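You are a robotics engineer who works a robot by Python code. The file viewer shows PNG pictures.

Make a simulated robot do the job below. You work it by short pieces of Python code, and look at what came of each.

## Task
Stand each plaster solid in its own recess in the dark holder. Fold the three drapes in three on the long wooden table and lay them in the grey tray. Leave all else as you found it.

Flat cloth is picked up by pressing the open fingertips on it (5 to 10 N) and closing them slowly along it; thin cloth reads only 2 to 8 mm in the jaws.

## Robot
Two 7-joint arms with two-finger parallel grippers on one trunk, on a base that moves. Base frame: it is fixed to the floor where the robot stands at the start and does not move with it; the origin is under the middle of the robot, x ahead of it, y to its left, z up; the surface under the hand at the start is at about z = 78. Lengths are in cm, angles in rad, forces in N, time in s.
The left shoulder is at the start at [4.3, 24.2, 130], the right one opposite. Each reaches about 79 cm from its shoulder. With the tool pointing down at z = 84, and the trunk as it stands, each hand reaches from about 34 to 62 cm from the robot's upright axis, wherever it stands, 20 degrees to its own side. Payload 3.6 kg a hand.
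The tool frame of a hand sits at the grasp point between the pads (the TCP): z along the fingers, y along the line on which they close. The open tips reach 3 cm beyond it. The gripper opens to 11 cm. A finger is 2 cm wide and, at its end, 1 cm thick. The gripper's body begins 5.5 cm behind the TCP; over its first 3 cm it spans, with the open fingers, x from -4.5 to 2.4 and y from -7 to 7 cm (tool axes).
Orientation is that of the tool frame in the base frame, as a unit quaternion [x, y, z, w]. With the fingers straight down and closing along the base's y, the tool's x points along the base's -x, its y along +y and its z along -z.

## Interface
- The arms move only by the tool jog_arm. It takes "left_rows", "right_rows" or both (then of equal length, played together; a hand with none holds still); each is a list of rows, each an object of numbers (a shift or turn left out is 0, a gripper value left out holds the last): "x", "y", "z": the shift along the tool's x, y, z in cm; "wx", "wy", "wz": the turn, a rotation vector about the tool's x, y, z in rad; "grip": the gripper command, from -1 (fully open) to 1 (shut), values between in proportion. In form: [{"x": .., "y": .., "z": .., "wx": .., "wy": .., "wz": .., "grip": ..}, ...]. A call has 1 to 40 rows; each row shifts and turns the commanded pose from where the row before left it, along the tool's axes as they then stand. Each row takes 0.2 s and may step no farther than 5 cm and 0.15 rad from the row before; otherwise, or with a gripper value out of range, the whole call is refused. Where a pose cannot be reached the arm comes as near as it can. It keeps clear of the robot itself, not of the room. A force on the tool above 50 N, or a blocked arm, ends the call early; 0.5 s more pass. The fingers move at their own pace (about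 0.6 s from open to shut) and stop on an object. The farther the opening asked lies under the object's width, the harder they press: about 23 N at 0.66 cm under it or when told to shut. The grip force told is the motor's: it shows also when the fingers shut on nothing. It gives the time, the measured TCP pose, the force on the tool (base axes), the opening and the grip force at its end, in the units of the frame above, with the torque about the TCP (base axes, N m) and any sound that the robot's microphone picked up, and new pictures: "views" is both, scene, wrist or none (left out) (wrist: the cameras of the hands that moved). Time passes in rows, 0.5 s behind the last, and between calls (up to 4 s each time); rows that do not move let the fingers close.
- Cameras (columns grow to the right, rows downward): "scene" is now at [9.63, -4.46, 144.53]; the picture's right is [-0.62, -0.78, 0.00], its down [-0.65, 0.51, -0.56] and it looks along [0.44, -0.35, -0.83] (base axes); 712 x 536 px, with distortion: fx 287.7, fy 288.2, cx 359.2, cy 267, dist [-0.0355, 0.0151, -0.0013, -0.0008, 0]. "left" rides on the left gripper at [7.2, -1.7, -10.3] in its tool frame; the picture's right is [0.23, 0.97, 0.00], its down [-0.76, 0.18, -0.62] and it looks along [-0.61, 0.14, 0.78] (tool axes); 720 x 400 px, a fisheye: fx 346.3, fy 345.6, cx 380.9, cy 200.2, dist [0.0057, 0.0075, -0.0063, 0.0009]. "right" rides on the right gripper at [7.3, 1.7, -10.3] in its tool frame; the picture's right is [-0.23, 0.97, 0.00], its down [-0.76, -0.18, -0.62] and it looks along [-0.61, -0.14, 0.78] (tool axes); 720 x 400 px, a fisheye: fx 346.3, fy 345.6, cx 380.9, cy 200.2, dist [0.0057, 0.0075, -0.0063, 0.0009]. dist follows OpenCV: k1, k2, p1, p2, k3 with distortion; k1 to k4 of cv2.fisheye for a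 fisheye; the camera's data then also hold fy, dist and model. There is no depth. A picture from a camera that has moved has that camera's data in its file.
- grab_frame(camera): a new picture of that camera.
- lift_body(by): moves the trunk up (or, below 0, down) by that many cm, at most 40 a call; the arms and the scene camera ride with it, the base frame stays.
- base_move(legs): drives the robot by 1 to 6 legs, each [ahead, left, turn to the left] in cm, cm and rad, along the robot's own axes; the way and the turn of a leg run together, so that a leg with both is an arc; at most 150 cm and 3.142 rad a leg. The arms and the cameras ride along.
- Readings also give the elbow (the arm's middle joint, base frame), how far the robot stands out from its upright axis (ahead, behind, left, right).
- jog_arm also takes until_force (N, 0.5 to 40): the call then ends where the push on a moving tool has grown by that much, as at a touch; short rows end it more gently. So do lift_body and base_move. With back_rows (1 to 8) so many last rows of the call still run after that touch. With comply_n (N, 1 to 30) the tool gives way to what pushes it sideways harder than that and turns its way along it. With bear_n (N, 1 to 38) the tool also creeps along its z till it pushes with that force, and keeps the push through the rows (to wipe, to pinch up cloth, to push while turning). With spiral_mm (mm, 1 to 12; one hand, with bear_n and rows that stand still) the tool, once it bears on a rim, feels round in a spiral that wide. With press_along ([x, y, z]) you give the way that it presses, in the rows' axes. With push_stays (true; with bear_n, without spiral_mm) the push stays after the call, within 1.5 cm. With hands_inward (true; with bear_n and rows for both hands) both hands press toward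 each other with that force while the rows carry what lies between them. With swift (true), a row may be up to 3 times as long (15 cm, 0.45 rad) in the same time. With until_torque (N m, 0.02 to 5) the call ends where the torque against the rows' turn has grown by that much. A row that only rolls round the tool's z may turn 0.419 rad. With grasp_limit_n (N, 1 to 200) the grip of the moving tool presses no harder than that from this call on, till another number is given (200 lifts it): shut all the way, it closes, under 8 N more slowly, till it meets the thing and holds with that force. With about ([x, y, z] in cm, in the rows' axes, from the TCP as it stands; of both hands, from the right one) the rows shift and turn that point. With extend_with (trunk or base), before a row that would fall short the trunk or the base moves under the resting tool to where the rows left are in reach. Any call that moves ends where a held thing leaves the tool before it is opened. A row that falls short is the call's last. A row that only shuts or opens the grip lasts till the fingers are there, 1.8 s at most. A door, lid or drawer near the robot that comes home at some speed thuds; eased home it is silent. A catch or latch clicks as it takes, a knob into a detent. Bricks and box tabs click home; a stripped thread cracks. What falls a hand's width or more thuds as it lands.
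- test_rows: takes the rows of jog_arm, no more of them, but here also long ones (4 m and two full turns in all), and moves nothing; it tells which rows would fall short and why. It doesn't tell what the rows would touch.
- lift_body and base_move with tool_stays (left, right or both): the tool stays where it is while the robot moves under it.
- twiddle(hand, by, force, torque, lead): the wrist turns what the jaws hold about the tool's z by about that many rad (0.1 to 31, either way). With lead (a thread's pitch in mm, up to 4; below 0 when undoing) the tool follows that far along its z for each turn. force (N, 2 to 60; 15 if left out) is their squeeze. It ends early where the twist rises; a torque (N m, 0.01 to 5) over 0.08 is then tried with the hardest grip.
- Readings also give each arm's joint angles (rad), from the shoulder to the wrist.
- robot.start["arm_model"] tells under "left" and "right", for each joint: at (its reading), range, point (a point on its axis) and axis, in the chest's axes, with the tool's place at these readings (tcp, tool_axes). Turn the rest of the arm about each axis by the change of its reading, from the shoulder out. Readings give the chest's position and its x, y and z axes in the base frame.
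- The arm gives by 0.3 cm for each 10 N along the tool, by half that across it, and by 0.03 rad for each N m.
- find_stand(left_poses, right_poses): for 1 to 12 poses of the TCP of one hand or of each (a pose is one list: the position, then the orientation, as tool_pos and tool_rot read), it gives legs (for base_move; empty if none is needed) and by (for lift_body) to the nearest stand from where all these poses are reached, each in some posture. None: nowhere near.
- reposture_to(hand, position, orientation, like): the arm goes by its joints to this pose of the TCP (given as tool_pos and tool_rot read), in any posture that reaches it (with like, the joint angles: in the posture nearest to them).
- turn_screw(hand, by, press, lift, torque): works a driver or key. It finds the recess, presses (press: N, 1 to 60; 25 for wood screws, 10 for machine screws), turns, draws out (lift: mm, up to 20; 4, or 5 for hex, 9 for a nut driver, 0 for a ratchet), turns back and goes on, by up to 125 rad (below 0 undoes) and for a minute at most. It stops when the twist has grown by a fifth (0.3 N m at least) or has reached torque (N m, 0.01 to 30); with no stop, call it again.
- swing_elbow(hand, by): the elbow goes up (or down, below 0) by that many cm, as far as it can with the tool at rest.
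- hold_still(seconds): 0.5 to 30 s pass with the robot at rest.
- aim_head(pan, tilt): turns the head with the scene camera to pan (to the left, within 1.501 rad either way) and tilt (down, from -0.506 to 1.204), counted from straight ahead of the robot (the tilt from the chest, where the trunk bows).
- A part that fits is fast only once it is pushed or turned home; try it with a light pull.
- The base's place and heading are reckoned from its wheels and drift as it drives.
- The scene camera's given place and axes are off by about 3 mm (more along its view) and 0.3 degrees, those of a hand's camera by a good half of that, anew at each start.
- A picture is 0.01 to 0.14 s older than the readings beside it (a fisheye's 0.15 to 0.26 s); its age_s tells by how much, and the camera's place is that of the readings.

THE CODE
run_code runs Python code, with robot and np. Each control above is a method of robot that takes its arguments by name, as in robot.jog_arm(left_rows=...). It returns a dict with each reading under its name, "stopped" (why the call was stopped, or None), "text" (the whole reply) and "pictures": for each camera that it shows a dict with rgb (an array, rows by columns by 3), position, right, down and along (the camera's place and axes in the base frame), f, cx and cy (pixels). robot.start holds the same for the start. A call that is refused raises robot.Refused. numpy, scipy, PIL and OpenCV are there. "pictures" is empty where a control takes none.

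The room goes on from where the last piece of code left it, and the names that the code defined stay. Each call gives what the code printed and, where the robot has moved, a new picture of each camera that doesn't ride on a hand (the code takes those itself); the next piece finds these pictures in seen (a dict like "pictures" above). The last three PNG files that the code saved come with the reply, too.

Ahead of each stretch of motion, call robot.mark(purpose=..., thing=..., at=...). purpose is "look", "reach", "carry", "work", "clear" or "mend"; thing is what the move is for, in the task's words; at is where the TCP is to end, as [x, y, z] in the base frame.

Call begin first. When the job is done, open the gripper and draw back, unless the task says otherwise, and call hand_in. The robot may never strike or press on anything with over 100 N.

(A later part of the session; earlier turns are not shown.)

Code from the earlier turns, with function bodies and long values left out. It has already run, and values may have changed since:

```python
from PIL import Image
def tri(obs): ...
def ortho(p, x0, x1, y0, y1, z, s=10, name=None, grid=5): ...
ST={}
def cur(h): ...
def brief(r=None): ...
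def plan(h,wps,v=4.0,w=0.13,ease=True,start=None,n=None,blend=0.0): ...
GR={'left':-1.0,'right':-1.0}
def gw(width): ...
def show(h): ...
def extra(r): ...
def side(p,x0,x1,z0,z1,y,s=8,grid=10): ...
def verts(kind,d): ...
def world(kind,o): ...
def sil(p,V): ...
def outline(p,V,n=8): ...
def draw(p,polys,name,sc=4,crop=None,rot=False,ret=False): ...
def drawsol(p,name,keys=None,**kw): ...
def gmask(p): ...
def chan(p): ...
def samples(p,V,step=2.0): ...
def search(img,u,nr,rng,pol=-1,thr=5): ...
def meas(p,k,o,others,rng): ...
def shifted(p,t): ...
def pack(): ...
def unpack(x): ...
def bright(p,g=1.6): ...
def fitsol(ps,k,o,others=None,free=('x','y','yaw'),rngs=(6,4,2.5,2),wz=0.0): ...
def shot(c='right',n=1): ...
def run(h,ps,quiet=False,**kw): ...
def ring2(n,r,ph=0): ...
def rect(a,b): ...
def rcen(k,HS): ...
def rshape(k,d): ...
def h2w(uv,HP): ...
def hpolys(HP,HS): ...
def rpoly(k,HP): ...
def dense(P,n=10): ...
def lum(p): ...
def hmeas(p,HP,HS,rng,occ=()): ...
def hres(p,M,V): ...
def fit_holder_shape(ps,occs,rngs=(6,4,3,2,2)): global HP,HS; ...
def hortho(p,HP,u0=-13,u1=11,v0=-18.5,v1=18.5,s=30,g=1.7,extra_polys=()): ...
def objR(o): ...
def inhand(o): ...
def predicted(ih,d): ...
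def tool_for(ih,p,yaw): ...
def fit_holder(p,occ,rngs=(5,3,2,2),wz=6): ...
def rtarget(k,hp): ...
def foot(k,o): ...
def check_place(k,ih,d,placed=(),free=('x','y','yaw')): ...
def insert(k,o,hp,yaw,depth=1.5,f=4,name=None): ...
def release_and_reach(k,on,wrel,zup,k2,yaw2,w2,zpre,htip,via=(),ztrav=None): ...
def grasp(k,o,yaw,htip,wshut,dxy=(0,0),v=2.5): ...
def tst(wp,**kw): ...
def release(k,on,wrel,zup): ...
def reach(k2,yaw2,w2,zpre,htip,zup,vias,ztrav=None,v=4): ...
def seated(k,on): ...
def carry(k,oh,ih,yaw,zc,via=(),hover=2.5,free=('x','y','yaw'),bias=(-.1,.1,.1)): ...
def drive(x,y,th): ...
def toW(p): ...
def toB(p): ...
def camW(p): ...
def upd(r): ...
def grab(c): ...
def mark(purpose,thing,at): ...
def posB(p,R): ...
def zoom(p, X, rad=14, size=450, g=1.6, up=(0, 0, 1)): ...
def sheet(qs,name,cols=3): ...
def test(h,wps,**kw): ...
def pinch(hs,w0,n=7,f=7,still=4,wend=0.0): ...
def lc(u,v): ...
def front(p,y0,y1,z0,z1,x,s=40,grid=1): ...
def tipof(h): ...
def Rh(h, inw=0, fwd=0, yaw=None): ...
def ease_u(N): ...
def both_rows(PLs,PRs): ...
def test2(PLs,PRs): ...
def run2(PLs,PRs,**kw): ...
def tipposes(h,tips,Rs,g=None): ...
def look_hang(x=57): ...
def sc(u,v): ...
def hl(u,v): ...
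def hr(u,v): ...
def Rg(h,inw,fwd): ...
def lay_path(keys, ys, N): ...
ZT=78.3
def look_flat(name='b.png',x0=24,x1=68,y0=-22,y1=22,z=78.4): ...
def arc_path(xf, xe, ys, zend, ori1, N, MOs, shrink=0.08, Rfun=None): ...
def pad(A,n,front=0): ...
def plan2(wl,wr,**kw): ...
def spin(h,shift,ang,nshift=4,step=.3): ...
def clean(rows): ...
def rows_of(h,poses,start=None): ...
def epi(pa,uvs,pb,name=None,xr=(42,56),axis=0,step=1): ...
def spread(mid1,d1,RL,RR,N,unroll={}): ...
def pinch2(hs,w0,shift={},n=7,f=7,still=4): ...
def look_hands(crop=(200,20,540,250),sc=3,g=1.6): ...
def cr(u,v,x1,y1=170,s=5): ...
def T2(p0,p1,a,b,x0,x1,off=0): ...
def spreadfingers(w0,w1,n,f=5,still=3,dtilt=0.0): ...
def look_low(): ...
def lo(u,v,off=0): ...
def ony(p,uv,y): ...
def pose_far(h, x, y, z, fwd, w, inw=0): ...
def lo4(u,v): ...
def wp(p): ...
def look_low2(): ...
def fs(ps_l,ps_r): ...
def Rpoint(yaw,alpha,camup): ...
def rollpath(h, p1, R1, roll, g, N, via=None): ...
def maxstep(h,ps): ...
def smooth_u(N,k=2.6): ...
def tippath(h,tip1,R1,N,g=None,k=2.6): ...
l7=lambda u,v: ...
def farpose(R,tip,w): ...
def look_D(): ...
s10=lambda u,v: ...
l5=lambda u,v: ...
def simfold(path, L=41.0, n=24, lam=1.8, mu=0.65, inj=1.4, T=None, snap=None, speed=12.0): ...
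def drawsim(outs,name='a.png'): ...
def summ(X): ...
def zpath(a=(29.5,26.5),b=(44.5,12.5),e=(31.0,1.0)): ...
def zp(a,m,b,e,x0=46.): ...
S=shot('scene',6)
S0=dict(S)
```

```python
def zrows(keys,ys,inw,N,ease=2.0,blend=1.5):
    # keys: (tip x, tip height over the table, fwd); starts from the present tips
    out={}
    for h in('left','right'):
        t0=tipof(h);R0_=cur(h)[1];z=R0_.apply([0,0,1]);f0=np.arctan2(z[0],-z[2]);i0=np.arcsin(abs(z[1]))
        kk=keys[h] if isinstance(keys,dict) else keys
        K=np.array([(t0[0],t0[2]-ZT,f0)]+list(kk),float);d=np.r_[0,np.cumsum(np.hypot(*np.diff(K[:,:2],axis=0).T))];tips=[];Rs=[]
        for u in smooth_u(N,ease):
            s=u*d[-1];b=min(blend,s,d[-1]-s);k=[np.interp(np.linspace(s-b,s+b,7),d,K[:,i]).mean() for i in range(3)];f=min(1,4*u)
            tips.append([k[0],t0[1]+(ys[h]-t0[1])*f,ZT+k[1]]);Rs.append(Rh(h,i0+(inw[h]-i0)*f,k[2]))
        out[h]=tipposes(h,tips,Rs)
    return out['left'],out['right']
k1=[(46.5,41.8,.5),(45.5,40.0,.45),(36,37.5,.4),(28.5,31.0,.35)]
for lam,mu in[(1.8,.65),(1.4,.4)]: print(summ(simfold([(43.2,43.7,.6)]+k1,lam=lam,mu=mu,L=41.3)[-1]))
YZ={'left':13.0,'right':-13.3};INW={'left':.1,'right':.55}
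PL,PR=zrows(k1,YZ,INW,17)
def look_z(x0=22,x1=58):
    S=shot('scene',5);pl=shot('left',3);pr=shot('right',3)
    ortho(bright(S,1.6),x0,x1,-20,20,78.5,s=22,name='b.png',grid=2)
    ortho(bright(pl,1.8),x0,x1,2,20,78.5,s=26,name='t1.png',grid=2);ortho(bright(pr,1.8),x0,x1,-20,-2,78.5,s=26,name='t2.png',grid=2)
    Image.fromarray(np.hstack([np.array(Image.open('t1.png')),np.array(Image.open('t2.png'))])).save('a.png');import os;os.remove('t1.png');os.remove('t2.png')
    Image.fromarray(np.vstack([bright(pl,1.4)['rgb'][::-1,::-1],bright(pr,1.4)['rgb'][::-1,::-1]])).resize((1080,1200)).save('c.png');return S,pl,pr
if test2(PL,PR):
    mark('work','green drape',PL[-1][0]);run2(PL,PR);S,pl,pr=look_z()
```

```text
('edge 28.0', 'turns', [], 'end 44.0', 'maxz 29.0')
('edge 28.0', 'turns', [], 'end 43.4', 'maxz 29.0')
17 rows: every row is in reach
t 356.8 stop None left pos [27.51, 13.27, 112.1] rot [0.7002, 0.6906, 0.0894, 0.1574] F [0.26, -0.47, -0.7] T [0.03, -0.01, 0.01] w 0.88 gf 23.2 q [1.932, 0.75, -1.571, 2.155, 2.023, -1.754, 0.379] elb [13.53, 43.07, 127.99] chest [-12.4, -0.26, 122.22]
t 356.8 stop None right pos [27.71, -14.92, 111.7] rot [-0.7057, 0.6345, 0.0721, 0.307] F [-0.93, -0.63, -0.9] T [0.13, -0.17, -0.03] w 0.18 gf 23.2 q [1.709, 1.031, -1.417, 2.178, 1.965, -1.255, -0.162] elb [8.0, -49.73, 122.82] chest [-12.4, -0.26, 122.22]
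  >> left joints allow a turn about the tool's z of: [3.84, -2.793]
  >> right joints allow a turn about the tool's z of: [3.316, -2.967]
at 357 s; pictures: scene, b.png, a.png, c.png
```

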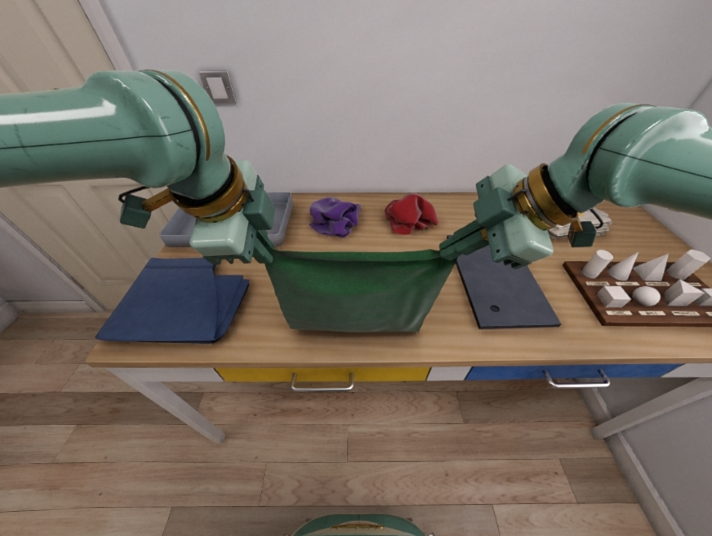

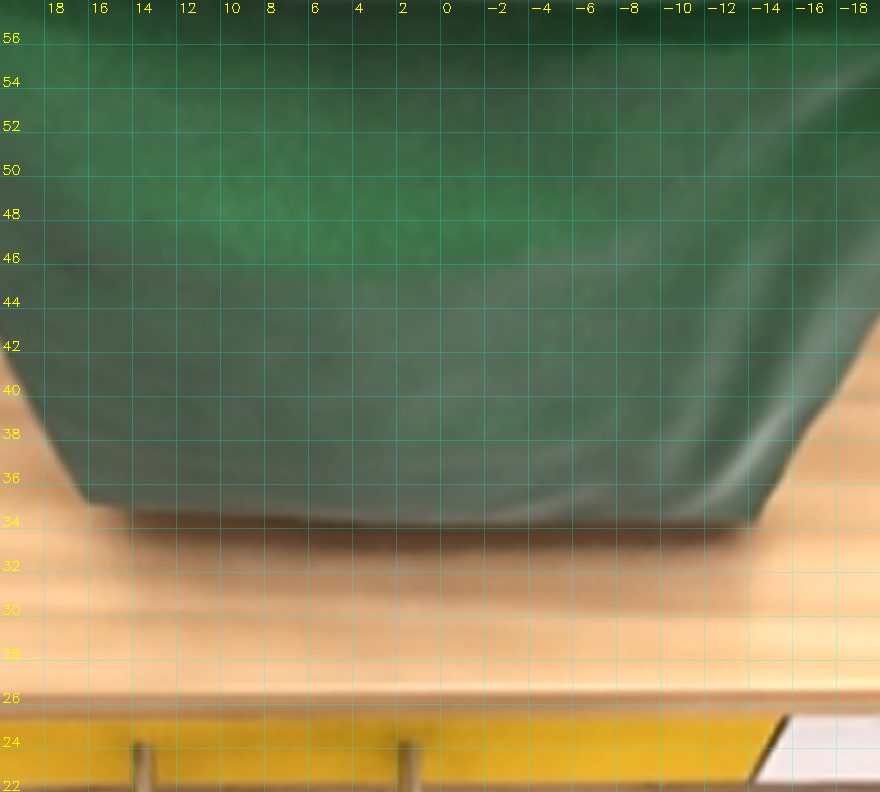

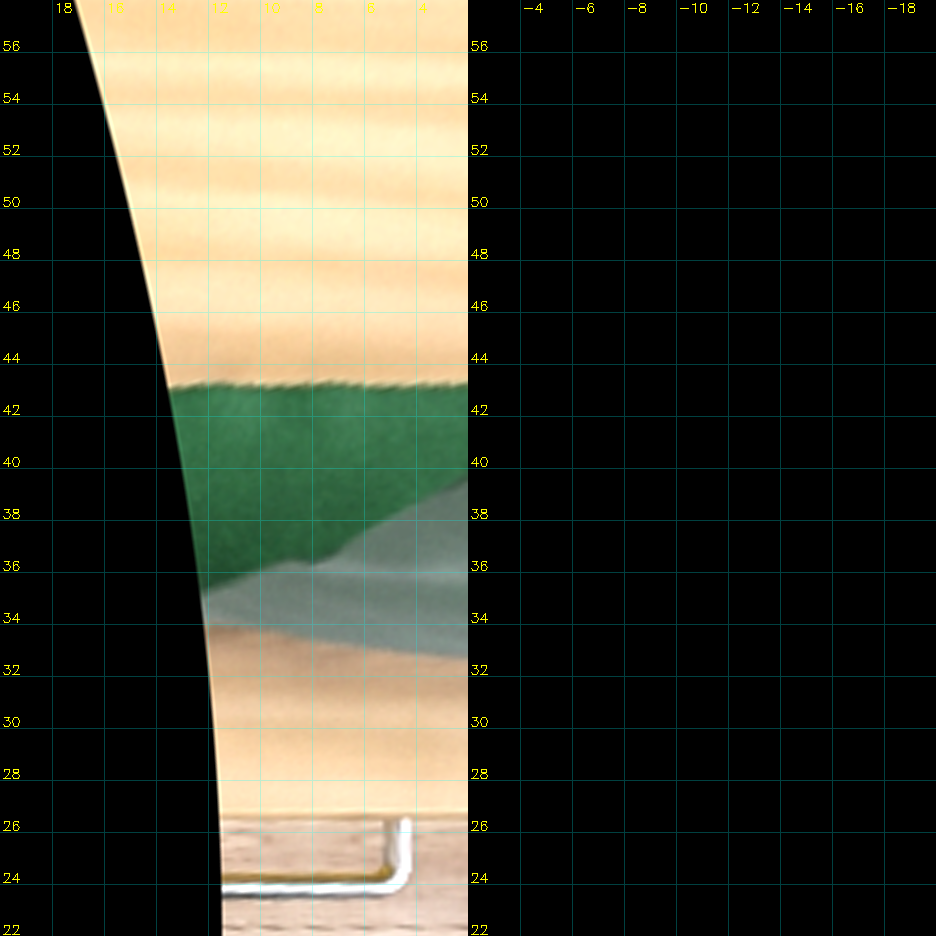

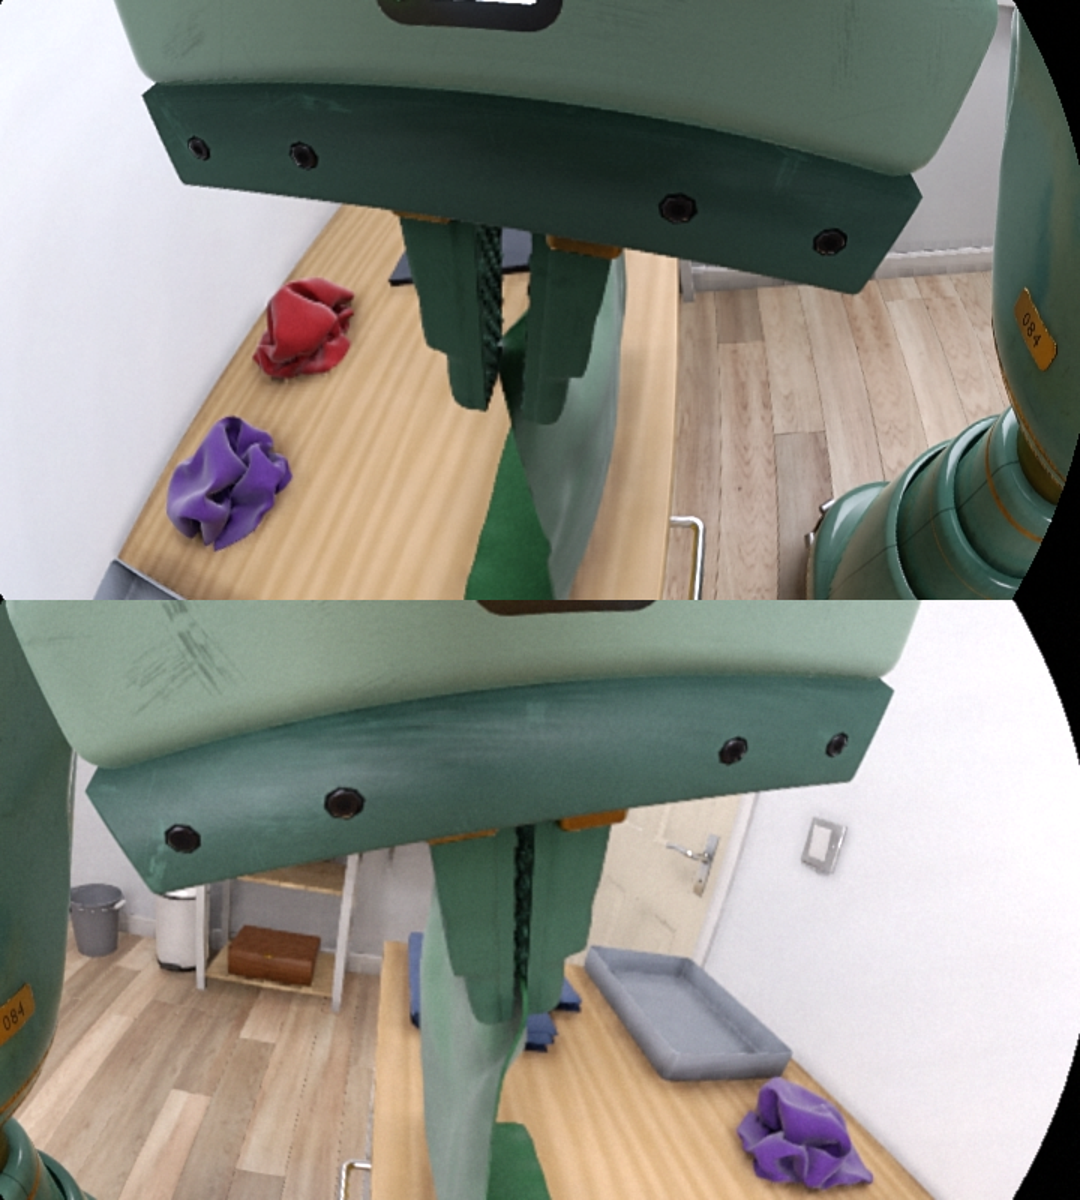

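```python
pre=[(43.2,43.7,.6),(46.0,41.8,.5),(45.0,40.0,.45),(35.5,37.5,.4),(28.5,31.0,.35)]
for m,b in[((36.5,22.5),(45.2,13)),((37.2,22.5),(46,13)),((38,22.5),(46,13)),((37.2,22.5),(46,14))]:
    for lam,mu in[(1.8,.5),(1.4,.4),(2.2,.5)]:
        o=simfold(pre+[(m[0],m[1],.25),(b[0],b[1],.15),(35.7,5.5,.3),(31.9,1.9,.45),(30.7,1,.45)],lam=lam,mu=mu,L=41.3);print(m,b,lam,mu,summ(o[-1]),'at b',summ(o[6])[2])
```

```text
(36.5, 22.5) (45.2, 13) 1.8 0.5 ('edge 30.1', 'turns', [42.6, 29.8], 'end 43.6', 'maxz 1.3') at b [45.2, 29.8]
(36.5, 22.5) (45.2, 13) 1.4 0.4 ('edge 30.1', 'turns', [41.0, 28.0], 'end 43.4', 'maxz 1.1') at b [45.2, 28.0]
(36.5, 22.5) (45.2, 13) 2.2 0.5 ('edge 30.1', 'turns', [42.3, 29.9], 'end 43.6', 'maxz 1.7') at b [45.2, 29.8]
(37.2, 22.5) (46, 13) 1.8 0.5 ('edge 30.1', 'turns', [42.5, 29.8], 'end 43.6', 'maxz 1.2') at b [46.0, 29.8]
(37.2, 22.5) (46, 13) 1.4 0.4 ('edge 30.1', 'turns', [42.7, 28.9], 'end 42.7', 'maxz 0.2') at b [46.0, 29.7]
(37.2, 22.5) (46, 13) 2.2 0.5 ('edge 30.1', 'turns', [42.3, 30.1], 'end 43.6', 'maxz 1.8') at b [46.0, 30.1]
(38, 22.5) (46, 13) 1.8 0.5 ('edge 30.1', 'turns', [42.6, 29.8], 'end 43.5', 'maxz 1.2') at b [46.0, 29.8]
(38, 22.5) (46, 13) 1.4 0.4 ('edge 30.1', 'turns', [42.7, 29.6], 'end 43.4', 'maxz 1.0') at b [46.0, 29.6]
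(38, 22.5) (46, 13) 2.2 0.5 ('edge 30.1', 'turns', [42.4, 30.4], 'end 43.5', 'maxz 1.8') at b [46.0, 30.4]
(37.2, 22.5) (46, 14) 1.8 0.5 ('edge 30.1', 'turns', [42.6, 29.8], 'end 43.6', 'maxz 1.2') at b [46.0, 29.8]
(37.2, 22.5) (46, 14) 1.4 0.4 ('edge 30.1', 'turns', [42.7, 28.9], 'end 42.7', 'maxz 0.2') at b [46.0, 29.7]
(37.2, 22.5) (46, 14) 2.2 0.5 ('edge 30.1', 'turns', [42.3, 30.6], 'end 43.5', 'maxz 1.8') at b [46.0, 30.7]
at 357 s; pictures: none, as the robot has not moved
```

```python
k2=[(37.5,22.5,.25),(45.7,13.3,.2)]
PL,PR=zrows(k2,YZ,INW,13)
if test2(PL,PR):
    mark('work','green drape',PL[-1][0]);run2(PL,PR);S,pl,pr=look_z()
```

```text
13 rows: every row is in reach
t 360.7 stop None left pos [45.03, 13.23, 94.38] rot [0.7085, 0.6967, 0.034, 0.1071] F [-0.28, -0.14, -0.6] T [0.01, -0.05, -0.01] w 0.91 gf 23.1 q [1.491, 0.396, -1.525, 1.171, 1.78, -1.492, -0.363] elb [18.85, 33.27, 116.29] chest [-12.39, -0.27, 122.23]
t 360.7 stop None right pos [45.18, -14.91, 94.05] rot [-0.6962, 0.6572, 0.1223, 0.2616] F [-0.75, -0.4, -0.8] T [0.09, -0.14, -0.04] w 0.18 gf 23.0 q [1.382, 0.55, -1.415, 1.141, 2.075, -1.19, -0.855] elb [16.52, -38.23, 114.0] chest [-12.39, -0.27, 122.23]
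  >> left joints allow a turn about the tool's z of: [2.618, -3.665]
  >> right joints allow a turn about the tool's z of: [4.189, -2.269]
at 361 s; pictures: scene, b.png, a.png, c.png
```

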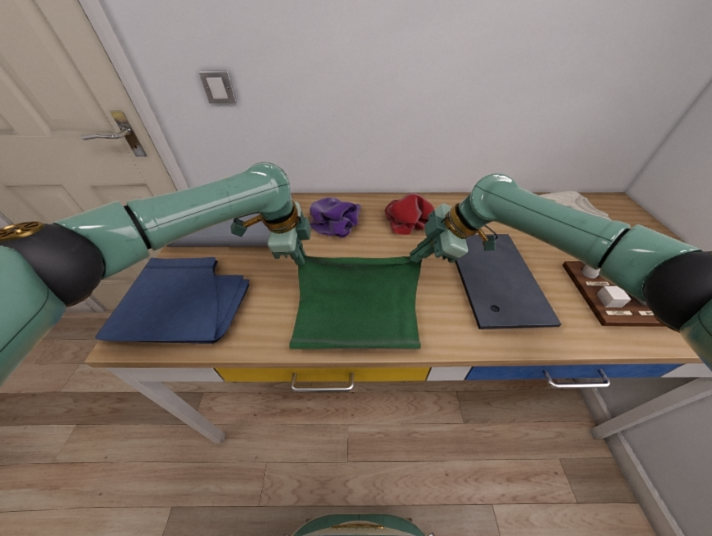

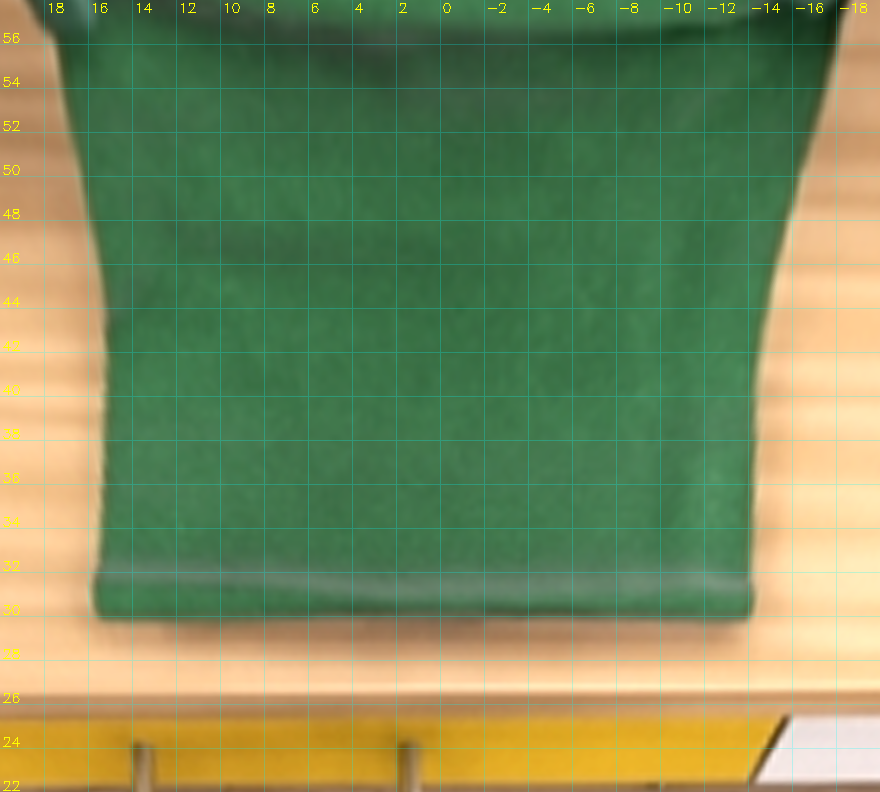

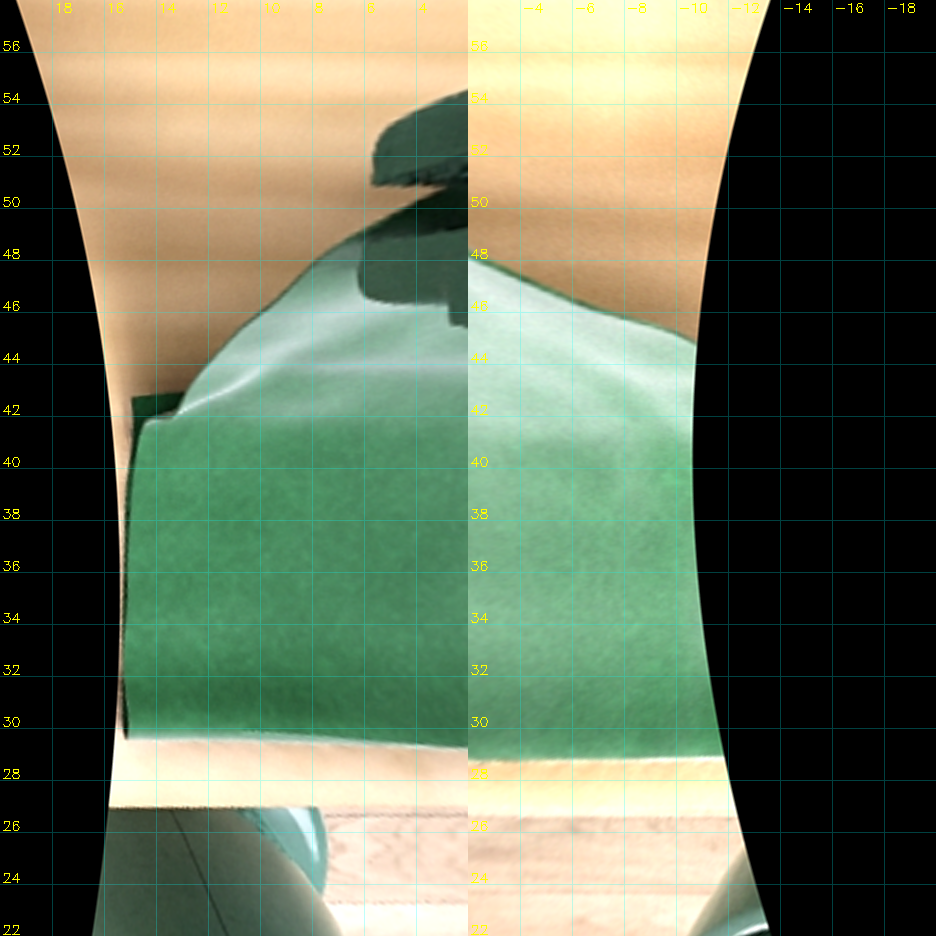

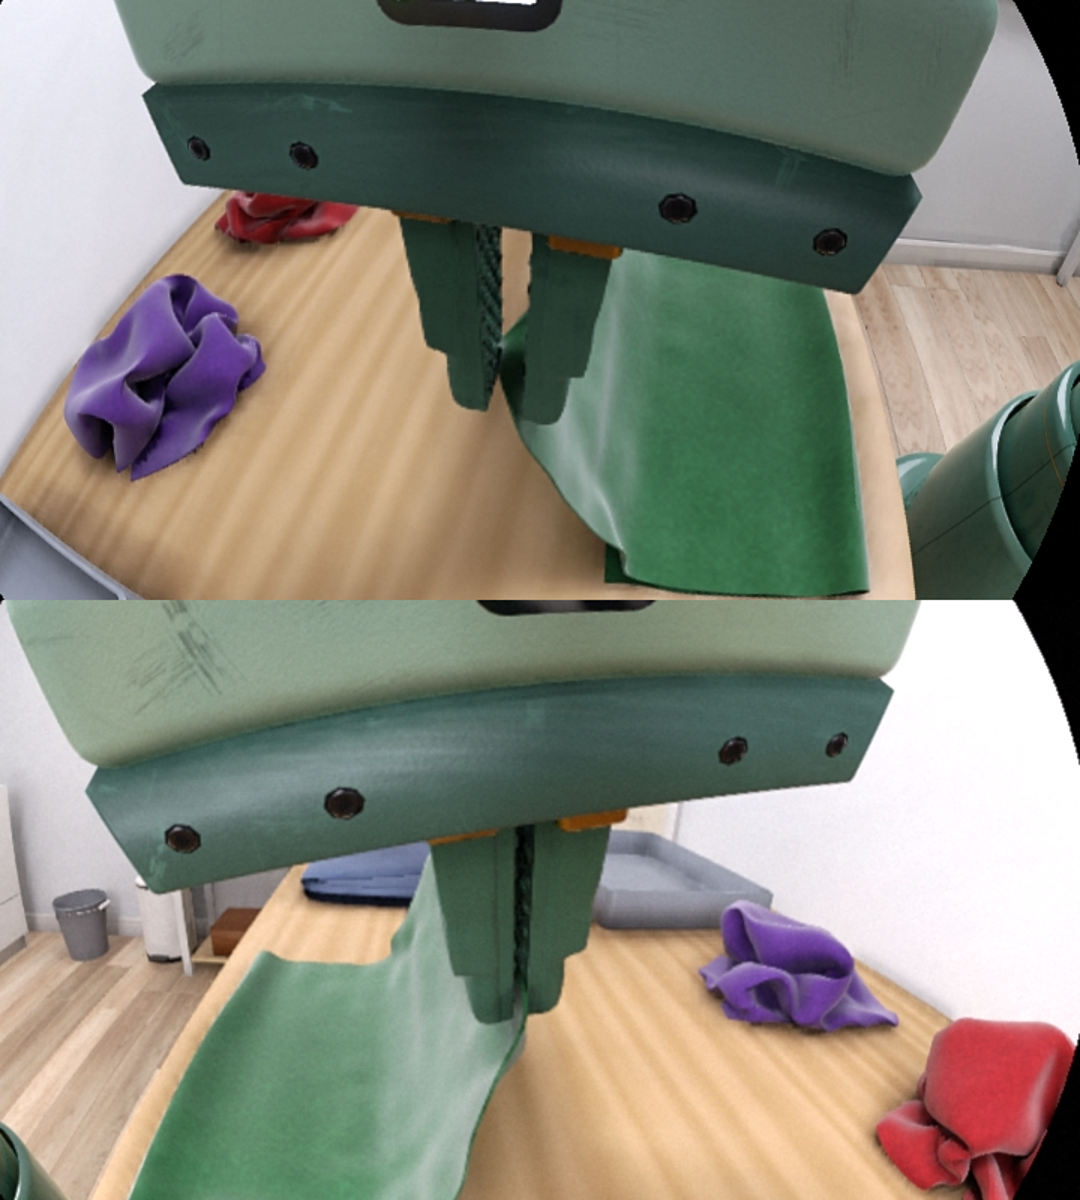

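```python
YZ={'left':13.9,'right':-12.8}
k3=[(36.0,5.8,.35),(32.2,2.5,.5),(31.0,1.7,.55)]
PL,PR=zrows(k3,YZ,{'left':.1,'right':.5},12)
if test2(PL,PR):
    mark('work','green drape',PL[-1][0]);run2(PL,PR);S,pl,pr=look_z()
```

```text
12 rows: every row is in reach
t 363.8 stop None left pos [29.41, 14.18, 82.64] rot [0.6876, 0.6719, 0.1598, 0.224] F [0.16, -0.48, -0.5] T [0.04, -0.01, 0.02] w 0.86 gf 22.8 q [1.138, 0.707, -1.703, 1.943, 0.785, -1.326, 0.333] elb [11.13, 41.96, 108.31] chest [-12.39, -0.27, 122.2]
t 363.8 stop None right pos [29.63, -14.27, 82.4] rot [0.7063, -0.6152, 0.0183, -0.3498] F [-1.13, -0.65, -0.8] T [0.11, -0.14, -0.03] w 0.18 gf 23.3 q [0.946, 0.857, -1.487, 1.874, 0.792, -0.703, -0.22] elb [6.31, -46.12, 106.91] chest [-12.39, -0.27, 122.2]
  >> left joints allow a turn about the tool's z of: [4.014, -3.84]
  >> right joints allow a turn about the tool's z of: [4.189, -4.189]
at 364 s; pictures: scene, b.png, a.png, c.png
```

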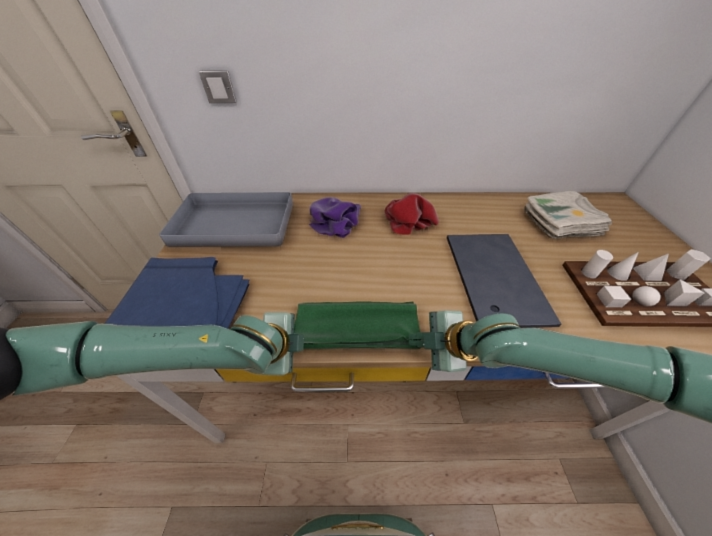

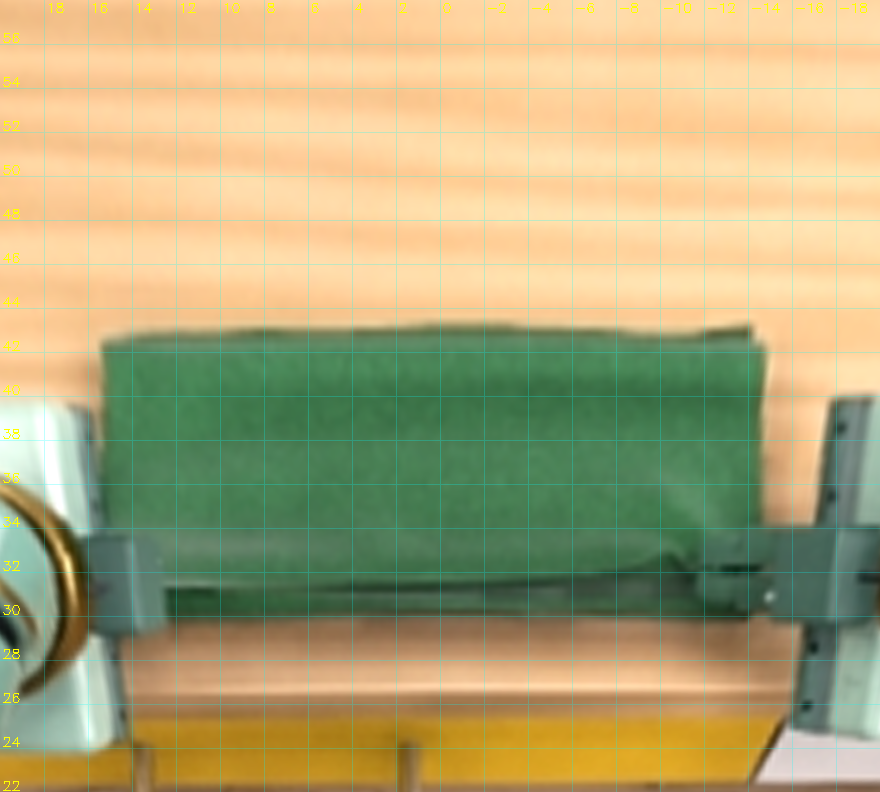

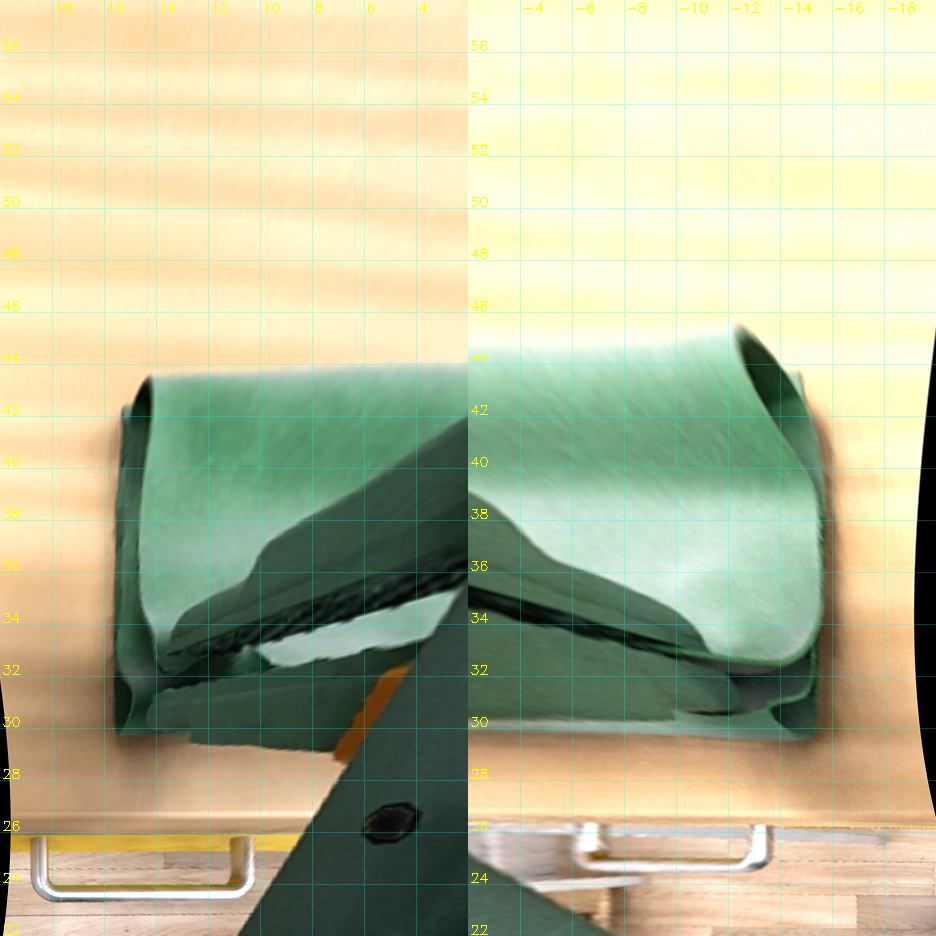

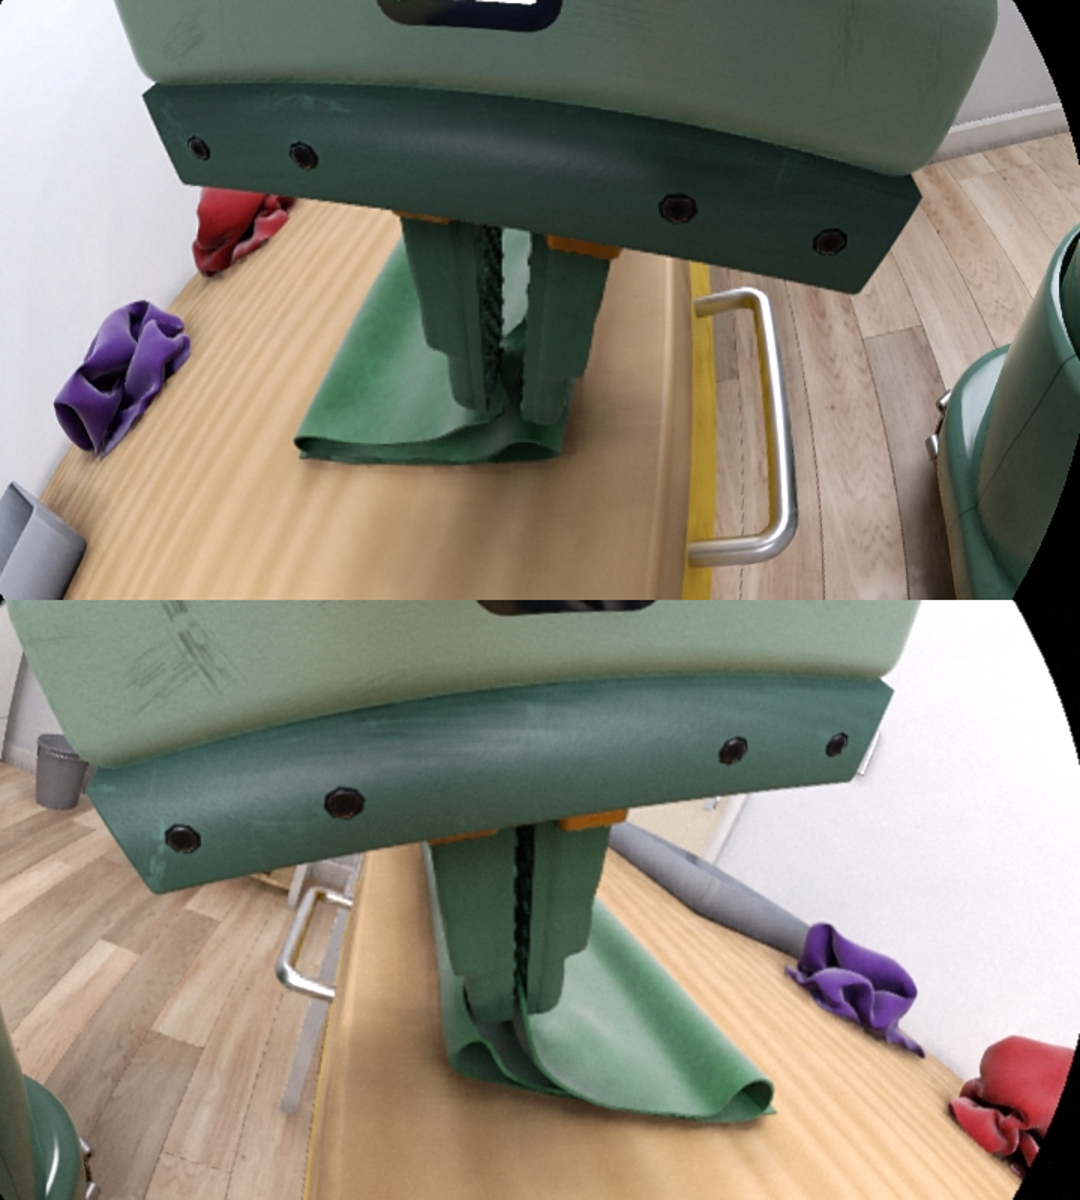

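```python
out={}
for h,y in(('left',12.6),('right',-12.0)):
    p,R=cur(h);z=R.apply([0,0,1]);w0=ST[h+'_gripper_width']
    ps=[(p+[0,0,.15],R,gw(1.5)),(p+[-.1,0,.3],R,gw(1.8))]
    g0=GR[h];GR[h]=gw(1.8)
    ps+=plan(h,[(p-z*3+[0,0,.5],R,gw(3)),([35,y,87],Rh(h,.05,.1),gw(6)),([37,y,85.5],Rh(h),gw(6))],start=ps[-1][:2],n=10,blend=1);GR[h]=g0;out[h]=ps
print(maxstep('left',out['left']),maxstep('right',out['right']))
if test2(out['left'],out['right']):
    mark('clear','green drape',out['left'][-1][0]);run2(out['left'],out['right']);S,pl,pr=look_z(20,50)
```

```text
(np.float64(0.07784669432682108), np.float64(1.3100544069929507)) (np.float64(0.09774354218738171), np.float64(1.5037468028827923))
12 rows: every row is in reach
t 367.0 stop None left pos [37.05, 12.6, 85.5] rot [0.7077, 0.7065, -0.0021, -0.0009] F [0.14, -0.28, -0.6] T [0.06, 0.04, -0.01] w 5.98 gf 0.1 q [1.367, 0.386, -1.621, 1.265, 1.801, -1.574, -0.192] elb [17.87, 32.97, 112.4] chest [-12.37, -0.27, 122.19]
t 367.0 stop None right pos [36.94, -11.94, 85.47] rot [-0.7065, 0.7077, 0.0001, 0.002] F [0.16, -0.48, -0.2] T [0.05, 0.01, 0.0] w 5.98 gf 0.2 q [1.353, 0.361, -1.6, 1.262, 1.78, -1.588, -0.162] elb [17.99, -32.67, 111.91] chest [-12.37, -0.27, 122.19]
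  >> left joints allow a turn about the tool's z of: [2.793, -3.316]
  >> right joints allow a turn about the tool's z of: [3.491, -2.793]
at 367 s; pictures: scene, b.png, a.png, c.png
```

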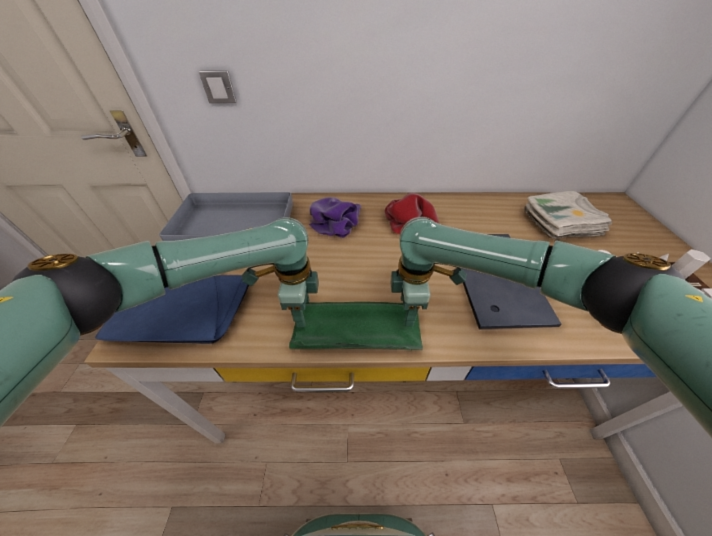

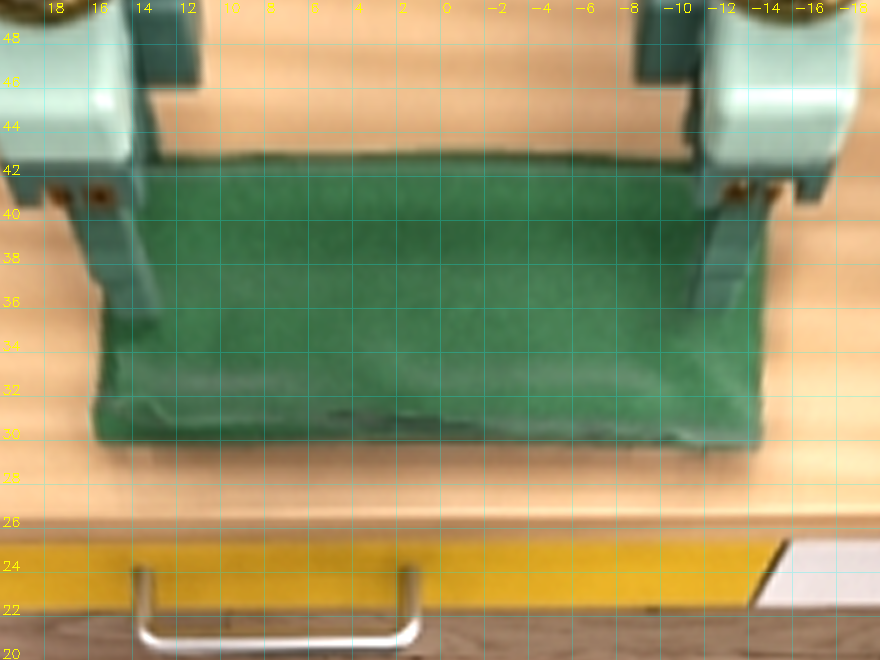

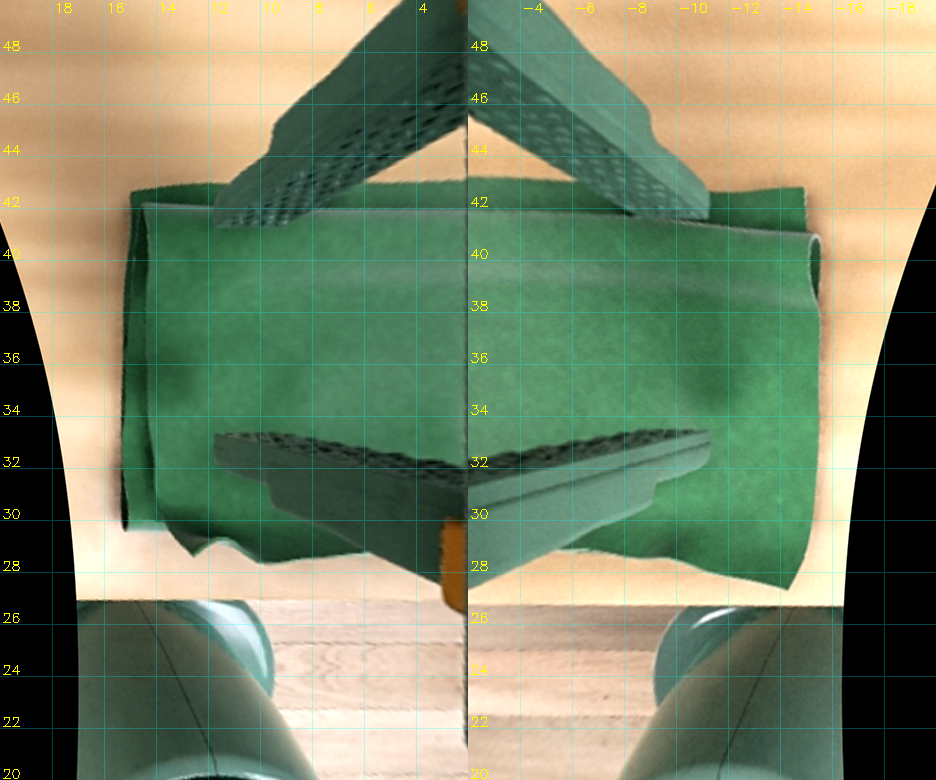

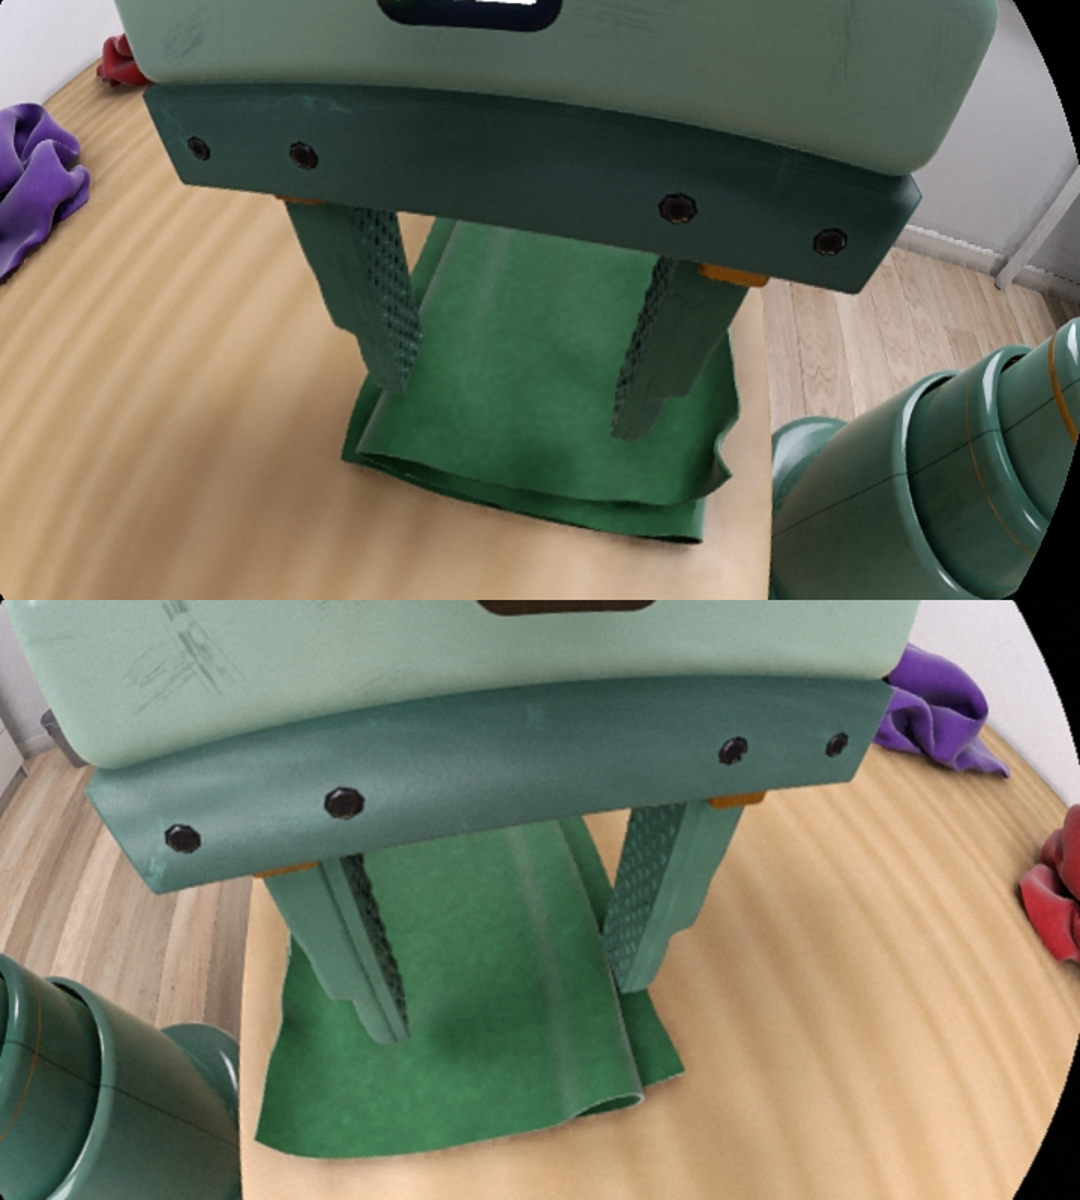

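```python
def slide(dx,xc,ys,w=4.5,f=4.5,n=6,z0=82.0):
    PL,PR=plan2([([xc,ys['left'],z0],Rh('left'),gw(w))],[([xc,ys['right'],z0-.1],Rh('right'),gw(w))],v=1.8)
    run2(PL,PR);kw={}
    for h in('left','right'):
        R=cur(h)[1];d=np.array(dx[h] if isinstance(dx,dict) else [dx,0,0],float);u=np.diff(np.r_[0,smooth_u(n,2)])
        kw[h+'_rows']=[{'grip':gw(w)}]*4+[{'x':float(R.inv().apply(d*k)[0]),'y':float(R.inv().apply(d*k)[1])} for k in u]
    r=upd(robot.jog_arm(bear_n=f,**kw));show('left');show('right');extra(r)
mark('work','green drape',[30.3,12.4,81.7])
slide(-6.0,36.3,{'left':12.4,'right':-12.4})
S,pl,pr=look_z(18,46)
```

```text
t 368.4 stop None left pos [36.34, 12.39, 82.02] rot [0.7077, 0.7065, -0.001, 0.0001] F [0.05, -0.4, -0.5] T [0.05, 0.02, 0.0] w 4.37 gf 0.1 q [1.3, 0.363, -1.628, 1.223, 1.724, -1.504, -0.22] elb [17.36, 32.28, 110.39] chest [-12.37, -0.27, 122.2]
t 368.4 stop None right pos [36.3, -12.48, 81.86] rot [-0.7065, 0.7077, 0.0001, 0.001] F [0.11, -0.09, -0.2] T [0.01, 0.0, 0.0] w 4.39 gf 0.0 q [1.285, 0.353, -1.606, 1.215, 1.709, -1.52, -0.211] elb [17.35, -32.45, 110.0] chest [-12.37, -0.27, 122.2]
  >> left joints allow a turn about the tool's z of: [2.793, -3.316]
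  >> right joints allow a turn about the tool's z of: [3.316, -2.793]
t 370.9 stop None left pos [30.37, 12.4, 81.6] rot [0.7077, 0.7065, 0.0022, 0.0029] F [1.85, -0.26, 5.6] T [0.14, -0.05, -0.03] w 4.37 gf 0.1 q [1.279, 0.48, -1.679, 1.527, 1.637, -1.504, -0.01] elb [16.02, 35.75, 110.21] chest [-12.42, -0.27, 122.2]
t 370.9 stop None right pos [30.38, -12.4, 81.51] rot [-0.7065, 0.7077, -0.0019, 0.0021] F [1.13, -0.15, 3.5] T [0.01, 0.02, 0.0] w 4.37 gf 0.3 q [1.262, 0.466, -1.656, 1.517, 1.634, -1.525, 0.0] elb [15.98, -35.86, 109.69] chest [-12.42, -0.27, 122.2]
  >> left joints allow a turn about the tool's z of: [2.967, -2.967]
  >> right joints allow a turn about the tool's z of: [2.967, -2.967]
at 371 s; pictures: scene, b.png, a.png, c.png
```

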